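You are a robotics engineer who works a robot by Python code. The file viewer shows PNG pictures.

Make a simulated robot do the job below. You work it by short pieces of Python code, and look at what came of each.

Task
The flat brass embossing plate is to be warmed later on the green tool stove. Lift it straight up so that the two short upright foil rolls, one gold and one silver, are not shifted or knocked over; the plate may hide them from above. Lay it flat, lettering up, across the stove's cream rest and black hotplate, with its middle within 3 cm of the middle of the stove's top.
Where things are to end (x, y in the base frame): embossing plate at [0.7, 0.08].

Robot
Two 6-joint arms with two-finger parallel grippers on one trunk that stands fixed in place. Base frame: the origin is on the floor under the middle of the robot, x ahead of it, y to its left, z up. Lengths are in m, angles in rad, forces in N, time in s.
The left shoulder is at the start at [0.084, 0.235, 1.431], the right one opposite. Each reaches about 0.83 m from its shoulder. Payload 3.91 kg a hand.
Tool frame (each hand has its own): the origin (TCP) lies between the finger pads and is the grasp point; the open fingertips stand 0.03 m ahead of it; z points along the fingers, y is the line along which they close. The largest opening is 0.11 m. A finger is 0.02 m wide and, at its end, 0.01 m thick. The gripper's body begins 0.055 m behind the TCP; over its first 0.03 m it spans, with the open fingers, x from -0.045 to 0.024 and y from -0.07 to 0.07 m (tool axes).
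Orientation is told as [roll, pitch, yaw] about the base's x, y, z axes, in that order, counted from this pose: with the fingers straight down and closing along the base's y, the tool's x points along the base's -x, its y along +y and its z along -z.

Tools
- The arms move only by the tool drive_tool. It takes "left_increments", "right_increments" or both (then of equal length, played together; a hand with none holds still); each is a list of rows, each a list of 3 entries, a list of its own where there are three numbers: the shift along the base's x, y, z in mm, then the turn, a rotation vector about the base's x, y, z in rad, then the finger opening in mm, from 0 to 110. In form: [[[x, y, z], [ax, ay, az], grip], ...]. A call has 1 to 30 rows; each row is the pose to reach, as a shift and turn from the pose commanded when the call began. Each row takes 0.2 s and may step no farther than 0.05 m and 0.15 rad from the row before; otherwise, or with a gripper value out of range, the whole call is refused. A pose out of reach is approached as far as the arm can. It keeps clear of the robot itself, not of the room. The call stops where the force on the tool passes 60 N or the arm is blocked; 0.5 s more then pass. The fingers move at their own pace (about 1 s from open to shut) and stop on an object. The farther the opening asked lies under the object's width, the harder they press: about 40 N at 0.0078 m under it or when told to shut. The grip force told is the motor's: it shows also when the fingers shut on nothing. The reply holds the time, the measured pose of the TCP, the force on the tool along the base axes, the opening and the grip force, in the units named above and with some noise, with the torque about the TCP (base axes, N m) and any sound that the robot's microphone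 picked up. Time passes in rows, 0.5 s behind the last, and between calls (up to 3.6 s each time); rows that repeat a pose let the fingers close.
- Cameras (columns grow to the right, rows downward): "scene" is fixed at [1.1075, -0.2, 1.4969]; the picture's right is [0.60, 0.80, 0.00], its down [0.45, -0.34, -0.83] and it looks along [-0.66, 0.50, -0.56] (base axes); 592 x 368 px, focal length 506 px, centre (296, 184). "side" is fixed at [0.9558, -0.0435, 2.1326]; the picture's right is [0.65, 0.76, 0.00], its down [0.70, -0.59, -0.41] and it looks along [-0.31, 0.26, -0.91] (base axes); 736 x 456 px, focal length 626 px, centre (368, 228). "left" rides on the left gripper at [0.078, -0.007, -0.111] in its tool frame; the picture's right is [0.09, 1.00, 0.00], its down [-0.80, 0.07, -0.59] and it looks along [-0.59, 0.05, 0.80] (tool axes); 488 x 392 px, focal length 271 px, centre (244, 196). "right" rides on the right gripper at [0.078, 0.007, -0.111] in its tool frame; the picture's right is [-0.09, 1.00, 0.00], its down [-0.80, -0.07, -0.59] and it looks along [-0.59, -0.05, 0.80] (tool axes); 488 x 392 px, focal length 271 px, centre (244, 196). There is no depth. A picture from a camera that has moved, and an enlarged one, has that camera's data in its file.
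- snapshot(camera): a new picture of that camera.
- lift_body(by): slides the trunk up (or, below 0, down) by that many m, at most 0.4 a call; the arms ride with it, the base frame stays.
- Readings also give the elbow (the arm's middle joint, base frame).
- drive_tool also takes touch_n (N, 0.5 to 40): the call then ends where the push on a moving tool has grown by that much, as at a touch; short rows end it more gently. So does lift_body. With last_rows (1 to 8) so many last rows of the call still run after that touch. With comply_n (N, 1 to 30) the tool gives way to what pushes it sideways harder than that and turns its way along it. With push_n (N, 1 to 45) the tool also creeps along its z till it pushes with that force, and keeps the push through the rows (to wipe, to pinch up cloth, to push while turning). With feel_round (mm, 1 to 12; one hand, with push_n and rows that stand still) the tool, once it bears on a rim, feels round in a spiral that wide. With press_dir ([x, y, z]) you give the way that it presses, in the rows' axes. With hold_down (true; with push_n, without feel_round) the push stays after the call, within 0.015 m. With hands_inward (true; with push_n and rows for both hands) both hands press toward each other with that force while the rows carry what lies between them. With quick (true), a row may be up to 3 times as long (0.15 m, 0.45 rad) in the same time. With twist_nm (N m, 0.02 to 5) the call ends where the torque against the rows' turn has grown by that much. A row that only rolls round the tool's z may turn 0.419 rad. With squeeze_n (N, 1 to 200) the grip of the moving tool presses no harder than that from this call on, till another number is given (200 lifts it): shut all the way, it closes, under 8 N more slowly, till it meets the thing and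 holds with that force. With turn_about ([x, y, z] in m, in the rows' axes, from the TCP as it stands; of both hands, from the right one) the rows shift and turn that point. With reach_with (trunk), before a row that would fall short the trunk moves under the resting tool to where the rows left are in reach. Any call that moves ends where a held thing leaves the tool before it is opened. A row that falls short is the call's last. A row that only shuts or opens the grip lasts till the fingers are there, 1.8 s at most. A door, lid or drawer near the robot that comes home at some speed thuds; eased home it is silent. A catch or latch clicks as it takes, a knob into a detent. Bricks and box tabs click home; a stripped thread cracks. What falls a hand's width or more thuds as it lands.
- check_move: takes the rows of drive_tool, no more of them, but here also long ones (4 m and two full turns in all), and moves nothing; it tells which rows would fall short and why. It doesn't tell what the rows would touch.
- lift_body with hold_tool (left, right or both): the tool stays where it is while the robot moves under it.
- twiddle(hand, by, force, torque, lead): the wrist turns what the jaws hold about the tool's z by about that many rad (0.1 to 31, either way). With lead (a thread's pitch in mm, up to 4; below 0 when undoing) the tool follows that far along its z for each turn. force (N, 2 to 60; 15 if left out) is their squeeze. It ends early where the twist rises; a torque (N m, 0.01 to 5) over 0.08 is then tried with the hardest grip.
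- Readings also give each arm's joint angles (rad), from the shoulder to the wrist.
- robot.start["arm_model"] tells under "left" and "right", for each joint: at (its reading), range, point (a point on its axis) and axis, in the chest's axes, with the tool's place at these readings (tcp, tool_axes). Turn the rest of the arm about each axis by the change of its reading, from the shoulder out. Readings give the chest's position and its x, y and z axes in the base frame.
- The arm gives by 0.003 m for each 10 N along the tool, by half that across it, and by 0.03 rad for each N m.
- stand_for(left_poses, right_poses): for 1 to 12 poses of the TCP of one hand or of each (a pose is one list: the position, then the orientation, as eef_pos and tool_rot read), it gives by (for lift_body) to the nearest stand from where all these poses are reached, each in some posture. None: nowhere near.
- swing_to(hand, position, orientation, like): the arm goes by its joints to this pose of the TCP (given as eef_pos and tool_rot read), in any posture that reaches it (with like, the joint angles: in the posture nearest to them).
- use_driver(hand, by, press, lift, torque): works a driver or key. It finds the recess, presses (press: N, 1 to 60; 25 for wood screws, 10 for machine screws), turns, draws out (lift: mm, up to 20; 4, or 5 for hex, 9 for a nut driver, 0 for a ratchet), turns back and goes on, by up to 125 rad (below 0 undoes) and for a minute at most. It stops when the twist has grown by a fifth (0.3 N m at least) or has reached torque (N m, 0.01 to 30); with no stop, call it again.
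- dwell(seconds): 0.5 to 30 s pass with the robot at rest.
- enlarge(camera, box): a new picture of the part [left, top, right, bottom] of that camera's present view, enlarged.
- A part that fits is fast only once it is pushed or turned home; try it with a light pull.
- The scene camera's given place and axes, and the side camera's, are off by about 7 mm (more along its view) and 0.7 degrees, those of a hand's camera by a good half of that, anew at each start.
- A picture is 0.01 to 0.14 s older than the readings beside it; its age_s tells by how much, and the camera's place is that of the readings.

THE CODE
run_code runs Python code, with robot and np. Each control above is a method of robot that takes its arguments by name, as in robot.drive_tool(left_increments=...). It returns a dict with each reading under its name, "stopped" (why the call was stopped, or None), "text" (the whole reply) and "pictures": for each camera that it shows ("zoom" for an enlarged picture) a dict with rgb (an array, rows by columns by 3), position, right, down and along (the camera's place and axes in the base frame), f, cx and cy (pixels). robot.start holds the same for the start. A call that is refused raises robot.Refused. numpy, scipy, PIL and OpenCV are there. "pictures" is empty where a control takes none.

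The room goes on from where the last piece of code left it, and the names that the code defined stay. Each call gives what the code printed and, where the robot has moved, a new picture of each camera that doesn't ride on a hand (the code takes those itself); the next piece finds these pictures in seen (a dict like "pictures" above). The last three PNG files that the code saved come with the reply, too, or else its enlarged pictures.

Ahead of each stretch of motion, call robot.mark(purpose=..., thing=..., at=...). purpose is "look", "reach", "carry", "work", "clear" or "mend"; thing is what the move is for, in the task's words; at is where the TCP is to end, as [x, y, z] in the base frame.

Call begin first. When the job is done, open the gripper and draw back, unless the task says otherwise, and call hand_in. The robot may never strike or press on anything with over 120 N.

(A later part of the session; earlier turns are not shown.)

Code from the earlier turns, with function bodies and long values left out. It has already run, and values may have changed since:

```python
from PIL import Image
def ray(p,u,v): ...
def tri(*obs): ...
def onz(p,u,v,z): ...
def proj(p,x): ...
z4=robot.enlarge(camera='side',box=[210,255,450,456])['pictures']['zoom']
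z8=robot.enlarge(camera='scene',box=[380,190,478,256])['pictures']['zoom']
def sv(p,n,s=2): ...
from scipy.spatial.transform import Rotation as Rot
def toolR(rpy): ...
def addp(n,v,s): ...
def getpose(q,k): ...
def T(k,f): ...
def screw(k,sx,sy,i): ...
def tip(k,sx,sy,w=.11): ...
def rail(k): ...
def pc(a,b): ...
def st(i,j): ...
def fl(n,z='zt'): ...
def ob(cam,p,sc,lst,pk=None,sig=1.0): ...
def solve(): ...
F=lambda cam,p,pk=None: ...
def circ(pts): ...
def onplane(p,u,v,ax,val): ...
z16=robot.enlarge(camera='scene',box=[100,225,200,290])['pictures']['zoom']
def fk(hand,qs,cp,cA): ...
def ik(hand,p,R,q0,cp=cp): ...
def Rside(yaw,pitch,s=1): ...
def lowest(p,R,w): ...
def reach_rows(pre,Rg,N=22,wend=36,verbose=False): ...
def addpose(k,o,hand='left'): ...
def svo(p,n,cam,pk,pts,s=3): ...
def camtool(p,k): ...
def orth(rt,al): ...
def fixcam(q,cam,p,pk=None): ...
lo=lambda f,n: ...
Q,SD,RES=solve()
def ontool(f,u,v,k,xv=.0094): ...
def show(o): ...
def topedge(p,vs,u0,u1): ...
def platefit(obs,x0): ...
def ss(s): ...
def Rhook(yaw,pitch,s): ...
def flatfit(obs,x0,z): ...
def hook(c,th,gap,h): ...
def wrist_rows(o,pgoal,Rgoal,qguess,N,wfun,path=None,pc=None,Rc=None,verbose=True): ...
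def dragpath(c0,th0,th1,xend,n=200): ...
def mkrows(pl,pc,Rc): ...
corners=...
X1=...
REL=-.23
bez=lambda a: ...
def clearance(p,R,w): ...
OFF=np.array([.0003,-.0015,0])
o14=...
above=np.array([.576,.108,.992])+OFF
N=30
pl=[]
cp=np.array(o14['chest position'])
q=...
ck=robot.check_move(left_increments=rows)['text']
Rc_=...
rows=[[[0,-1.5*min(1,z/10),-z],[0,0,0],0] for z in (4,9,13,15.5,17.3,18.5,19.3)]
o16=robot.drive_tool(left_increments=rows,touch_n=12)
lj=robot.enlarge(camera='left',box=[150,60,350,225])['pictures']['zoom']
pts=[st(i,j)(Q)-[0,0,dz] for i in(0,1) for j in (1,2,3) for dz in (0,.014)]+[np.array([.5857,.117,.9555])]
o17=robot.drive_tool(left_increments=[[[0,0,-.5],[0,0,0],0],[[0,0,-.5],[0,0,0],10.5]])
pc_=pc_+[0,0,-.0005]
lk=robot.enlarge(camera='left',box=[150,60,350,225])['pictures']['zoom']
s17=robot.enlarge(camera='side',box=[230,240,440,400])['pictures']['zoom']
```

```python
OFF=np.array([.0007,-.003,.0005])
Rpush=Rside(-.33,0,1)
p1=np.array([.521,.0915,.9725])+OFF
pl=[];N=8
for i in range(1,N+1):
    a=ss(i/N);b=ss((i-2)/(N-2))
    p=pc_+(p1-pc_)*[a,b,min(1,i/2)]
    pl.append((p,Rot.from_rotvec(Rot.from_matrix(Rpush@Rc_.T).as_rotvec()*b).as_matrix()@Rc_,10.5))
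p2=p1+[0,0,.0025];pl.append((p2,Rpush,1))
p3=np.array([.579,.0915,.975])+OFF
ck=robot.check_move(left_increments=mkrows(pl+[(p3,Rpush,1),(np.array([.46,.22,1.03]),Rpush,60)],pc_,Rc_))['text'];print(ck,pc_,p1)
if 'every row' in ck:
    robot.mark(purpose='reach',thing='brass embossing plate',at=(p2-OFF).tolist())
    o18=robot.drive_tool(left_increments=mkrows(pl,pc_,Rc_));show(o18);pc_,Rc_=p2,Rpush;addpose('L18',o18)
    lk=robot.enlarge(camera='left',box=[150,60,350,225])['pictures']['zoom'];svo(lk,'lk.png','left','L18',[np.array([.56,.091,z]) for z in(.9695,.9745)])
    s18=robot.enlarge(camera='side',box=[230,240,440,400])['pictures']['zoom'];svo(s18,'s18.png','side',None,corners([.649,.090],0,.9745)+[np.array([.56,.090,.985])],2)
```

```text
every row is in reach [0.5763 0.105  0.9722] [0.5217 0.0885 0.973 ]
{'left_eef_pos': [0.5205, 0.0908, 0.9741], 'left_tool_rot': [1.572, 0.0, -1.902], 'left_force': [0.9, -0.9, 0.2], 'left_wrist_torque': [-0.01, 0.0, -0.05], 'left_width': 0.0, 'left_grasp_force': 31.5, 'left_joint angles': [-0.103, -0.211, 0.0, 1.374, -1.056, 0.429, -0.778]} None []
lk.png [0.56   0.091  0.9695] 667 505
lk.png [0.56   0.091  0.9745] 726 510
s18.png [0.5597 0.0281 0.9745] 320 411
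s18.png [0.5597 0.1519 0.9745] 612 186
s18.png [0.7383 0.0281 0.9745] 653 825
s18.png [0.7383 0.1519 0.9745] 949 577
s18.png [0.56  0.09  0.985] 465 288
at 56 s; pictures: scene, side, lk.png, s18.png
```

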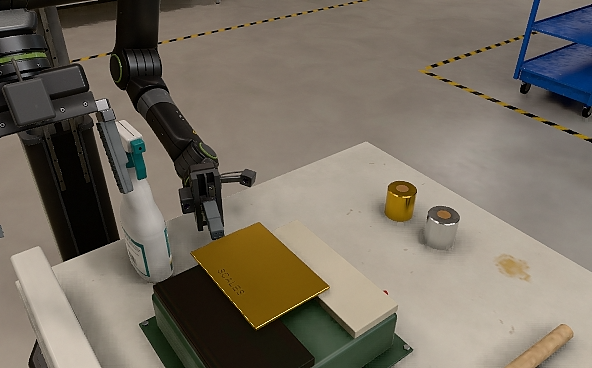

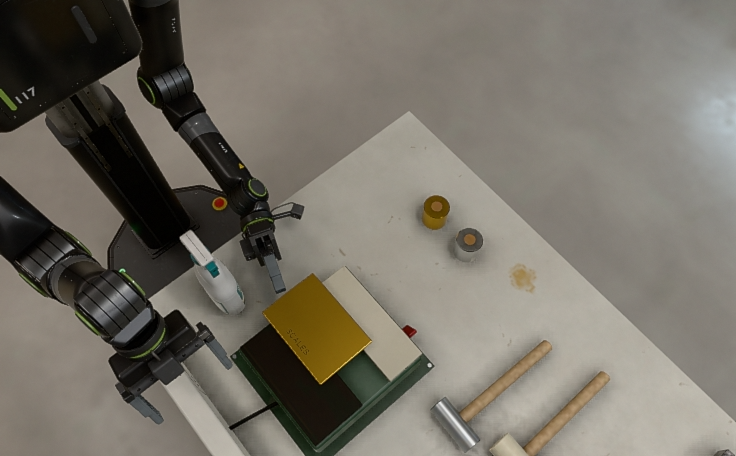

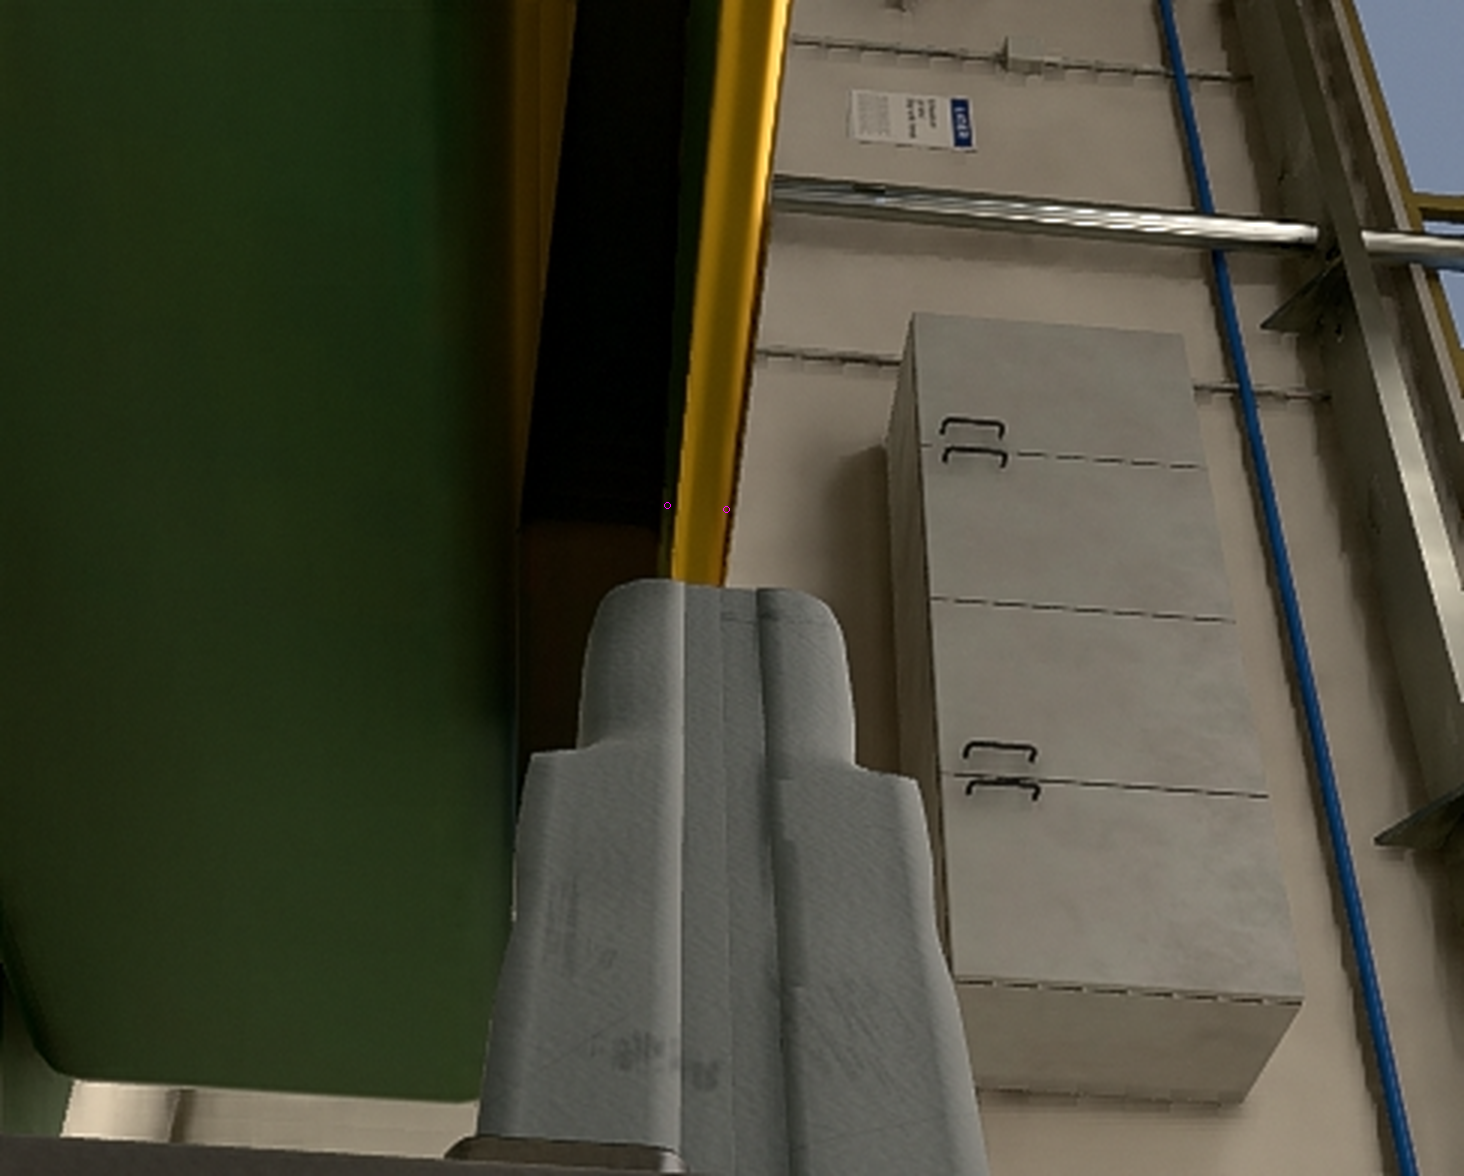

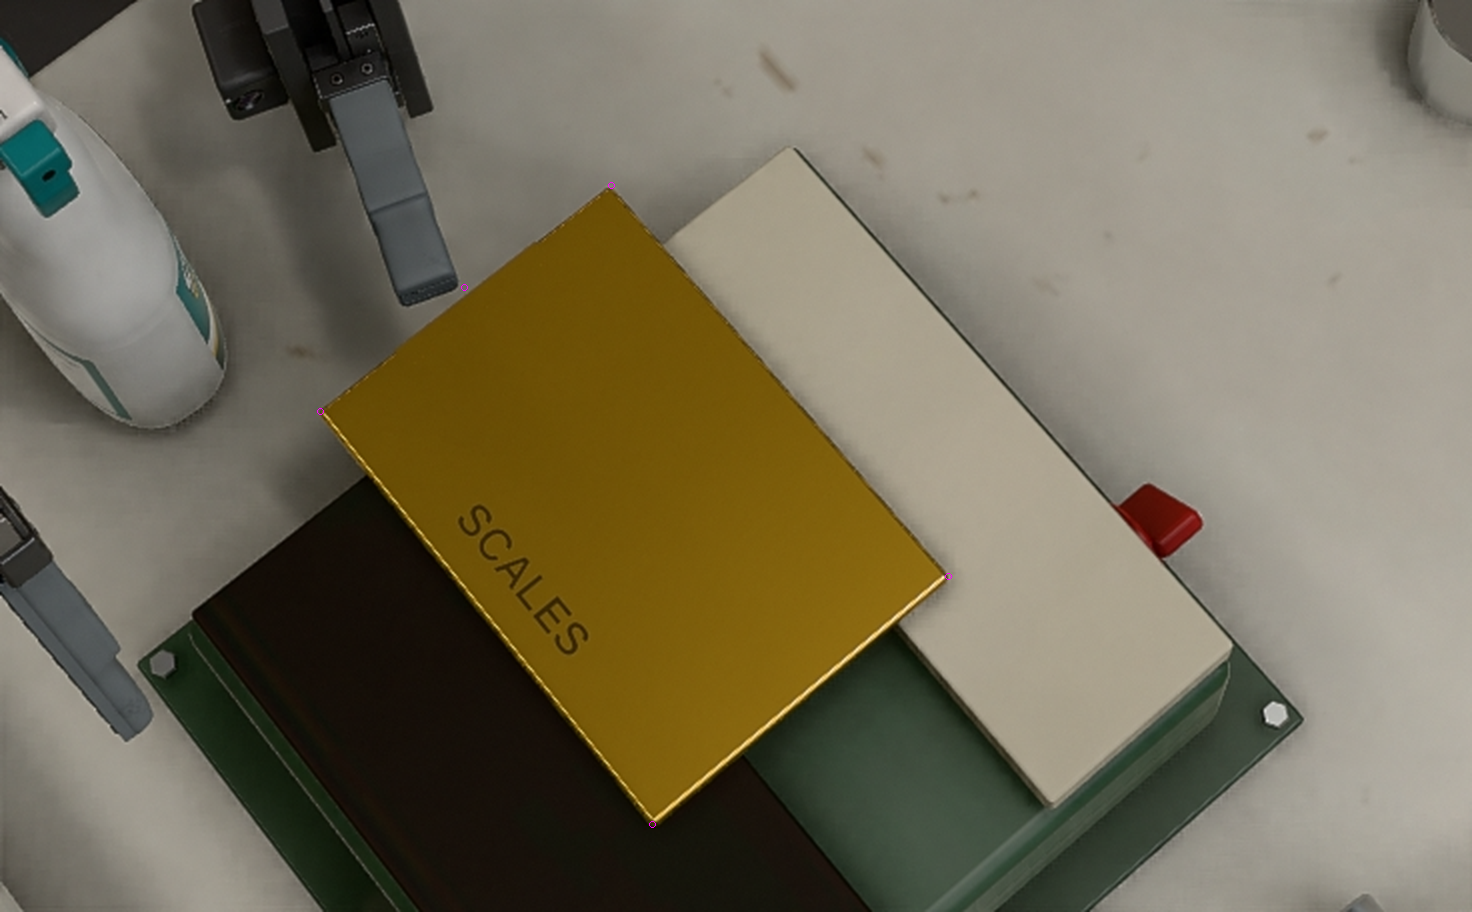

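```python
robot.mark(purpose='work',thing='brass embossing plate',at=[.579,.091,.975])
N=10
rows=[[[58.5*(.5*ss(i/N)+.5*i/N),0,.7*min(1,i/2)],[0,0,0],1] for i in range(1,N+1)]
o19=robot.drive_tool(left_increments=rows,touch_n=18);show(o19);pc_=pc_+[.0585,0,.0007]
pts=corners([.70,.090],0,.9745)
s19=robot.enlarge(camera='side',box=[230,255,440,425])['pictures']['zoom'];svo(s19,'s19.png','side',None,pts,2)
c19=robot.enlarge(camera='scene',box=[150,195,410,368])['pictures']['zoom'];svo(c19,'c19.png','scene',None,pts,2)
```

```text
{'left_eef_pos': [0.5788, 0.0914, 0.9763], 'left_tool_rot': [1.573, 0.0, -1.902], 'left_force': [-4.6, 0.4, 1.5], 'left_wrist_torque': [0.02, -0.01, -0.01], 'left_width': 0.0, 'left_grasp_force': 30.9, 'left_joint angles': [0.072, -0.164, 0.0, 1.211, -0.908, 0.382, -0.867]} None []
s19.png [0.6107 0.0281 0.9745] 431 414
s19.png [0.6107 0.1519 0.9745] 707 196
s19.png [0.7893 0.0281 0.9745] 753 814
s19.png [0.7893 0.1519 0.9745] 1033 574
c19.png [0.6107 0.0281 0.9745] 280 327
c19.png [0.6107 0.1519 0.9745] 581 184
c19.png [0.7893 0.0281 0.9745] 586 688
c19.png [0.7893 0.1519 0.9745] 911 487
at 59 s; pictures: scene, side, s19.png, c19.png
```

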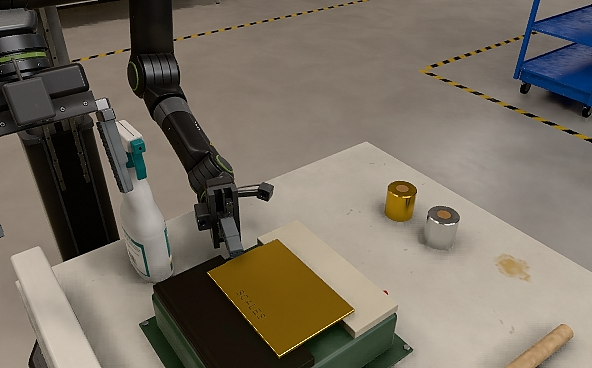

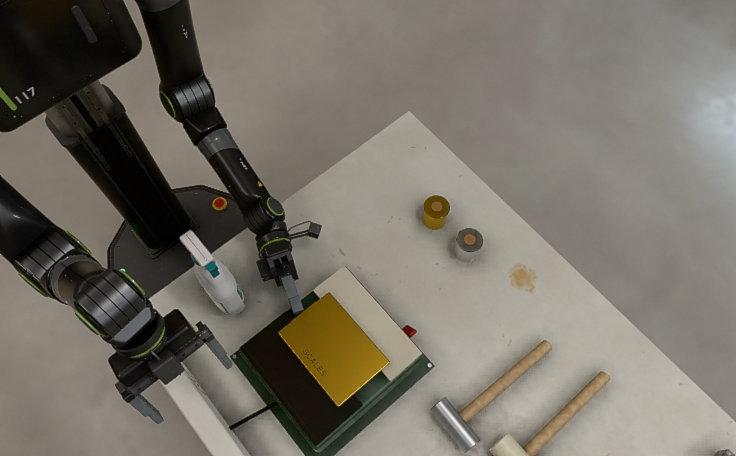

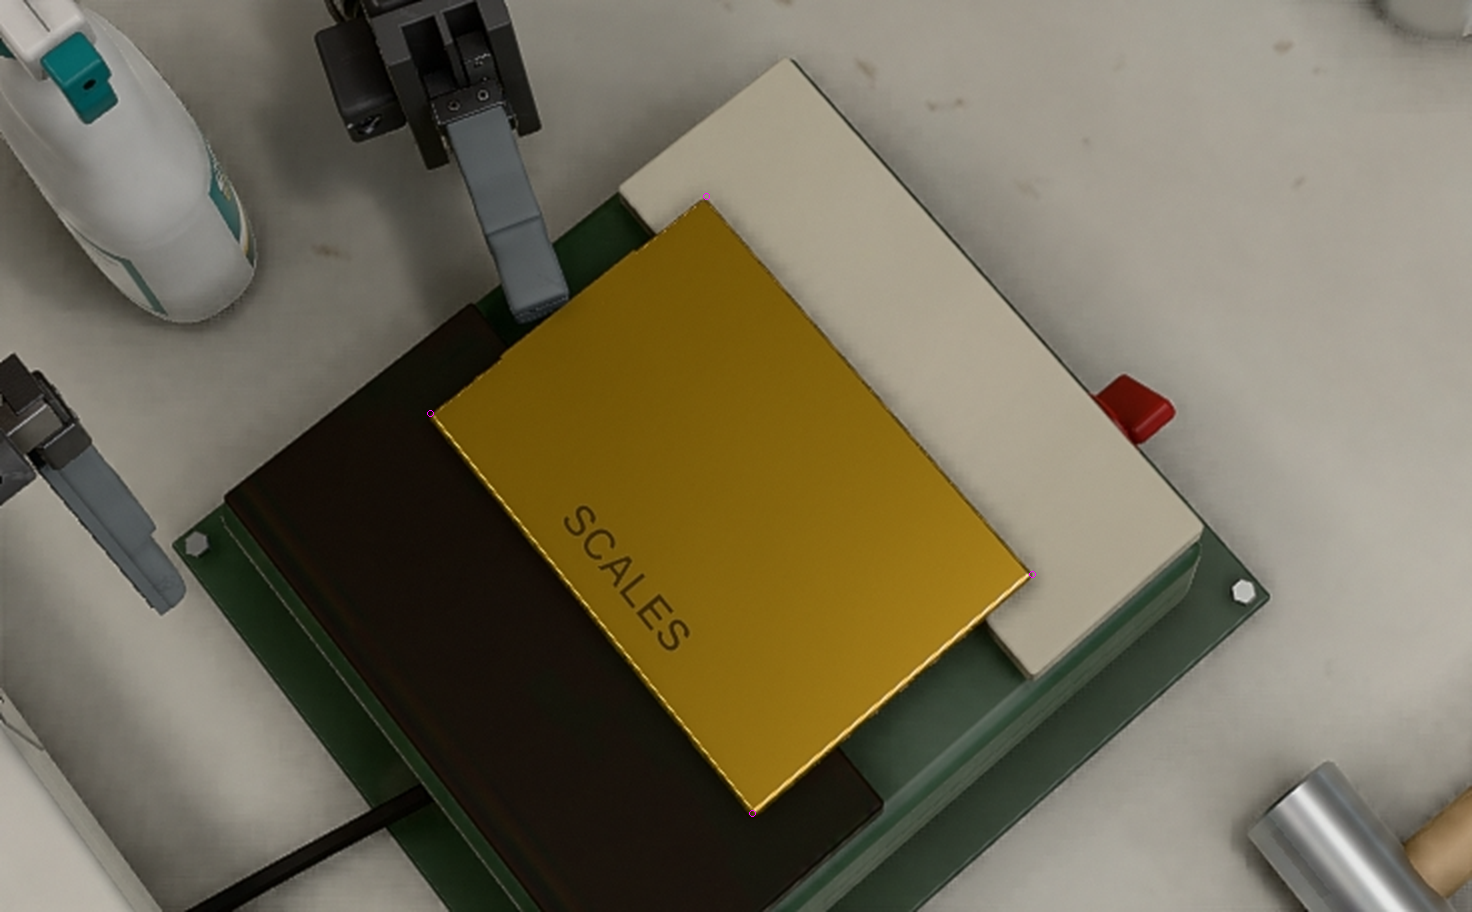

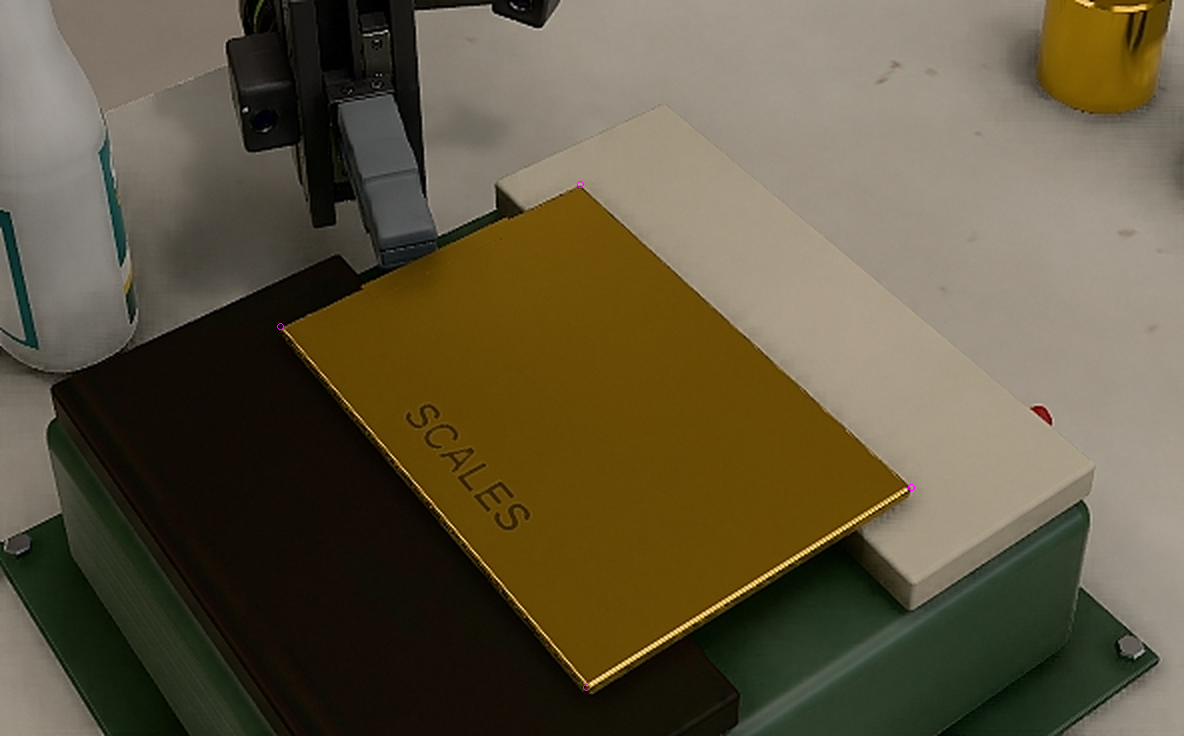

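```python
end=np.array([.45,.24,1.03])
Pb=[pc_,pc_+[-.075,.015,.004],end+[.02,-.06,-.02],end];N=13;pl=[]
for i in range(1,N+1):
    p=bez(ss(i/N));pl.append((p,Rc_,1 if p[0]>.51 else 110))
rows=mkrows(pl,pc_,Rc_);ck=robot.check_move(left_increments=rows)['text'];print(ck)
if 'every row' in ck:
    robot.mark(purpose='clear',thing='brass embossing plate',at=end.tolist())
    o20=robot.drive_tool(left_increments=rows);show(o20)
    c20=robot.enlarge(camera='scene',box=[150,195,410,368])['pictures']['zoom'];svo(c20,'c20.png','scene',None,corners([.70,.090],0,.9745),2)
    e1=robot.enlarge(camera='scene',box=[380,190,478,256])['pictures']['zoom']
    e2=robot.enlarge(camera='scene',box=[100,225,200,290])['pictures']['zoom']
    e3=robot.enlarge(camera='side',box=[210,255,450,456])['pictures']['zoom']
    Image.fromarray(np.vstack([np.hstack([z8['rgb'],e1['rgb']]),np.hstack([z16['rgb'],e2['rgb']])])).save('cmp1.png')
    Image.fromarray(np.hstack([z4['rgb'],e3['rgb']])).save('cmp2.png')
    print('stove middle',(st(0,0)(Q)+st(1,3)(Q))/2)
```

```text
every row is in reach
{'left_eef_pos': [0.449, 0.2439, 1.0296], 'left_tool_rot': [1.572, -0.002, -1.898], 'left_force': [-0.4, -0.3, -0.1], 'left_wrist_torque': [0.0, 0.03, 0.05], 'left_width': 0.1093, 'left_grasp_force': 0.0, 'left_joint angles': [-0.325, 0.155, 0.0, 1.759, -1.089, 0.401, -0.344]} None []
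c20.png [0.6107 0.0281 0.9745] 280 327
c20.png [0.6107 0.1519 0.9745] 581 184
c20.png [0.7893 0.0281 0.9745] 586 688
c20.png [0.7893 0.1519 0.9745] 911 487
stove middle [0.7002 0.0826 0.9695]
at 62 s; pictures: scene, side, c20.png, cmp1.png, cmp2.png
```

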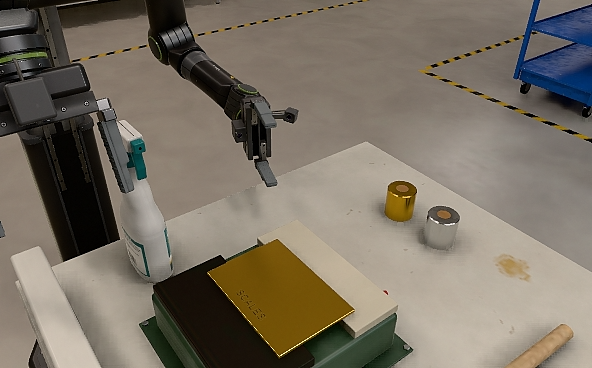

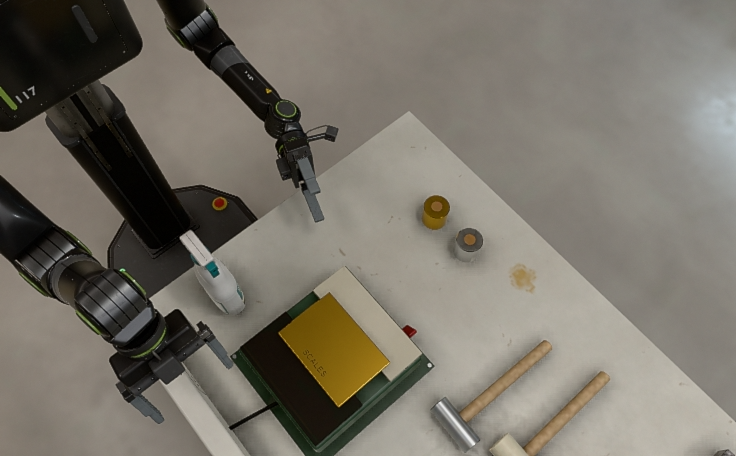

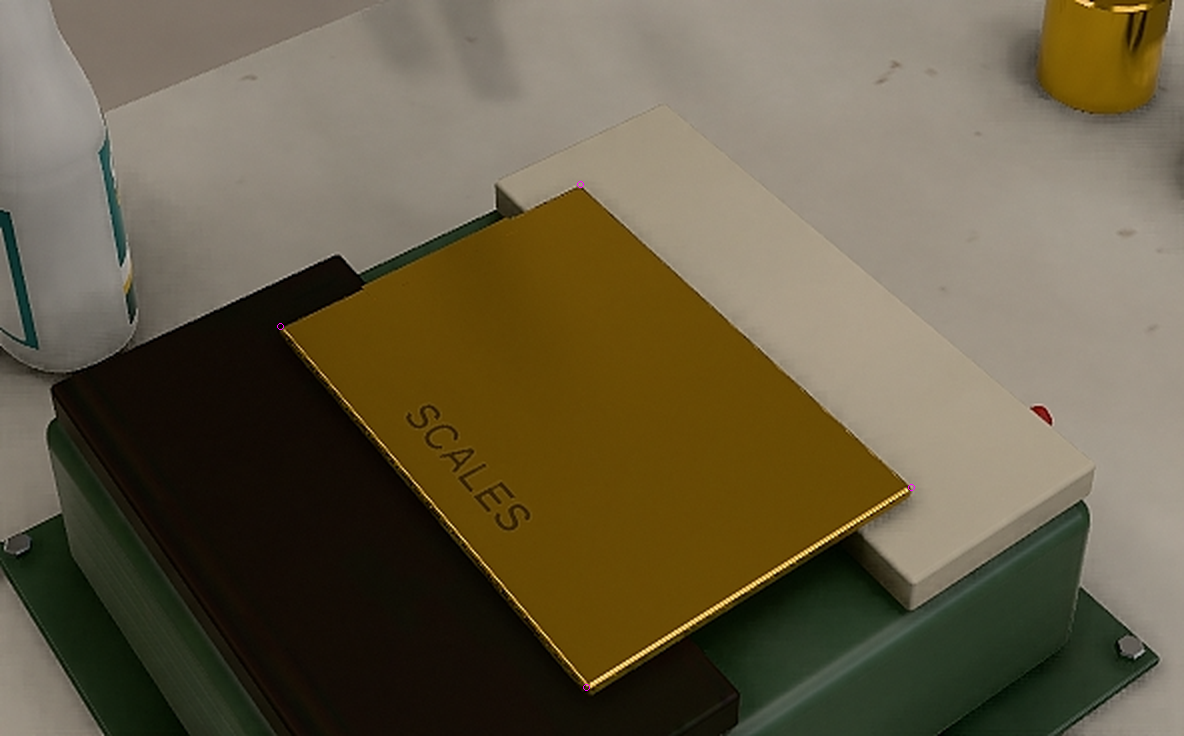

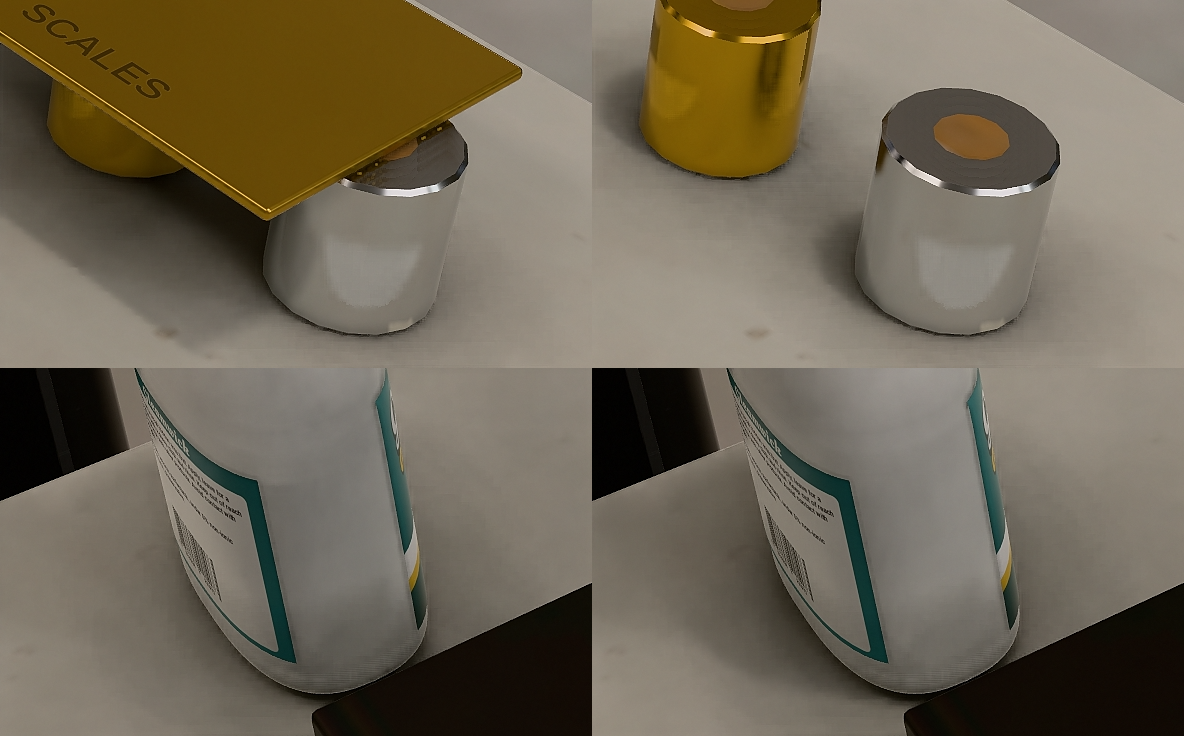

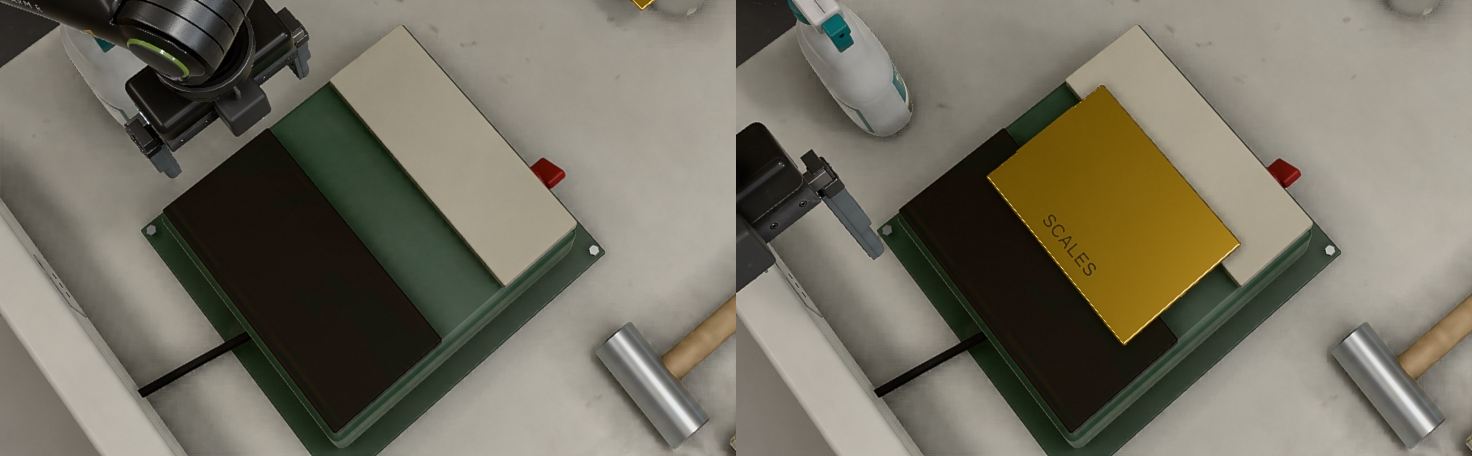

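Request:
hand_in()

```text
Handed in.
```

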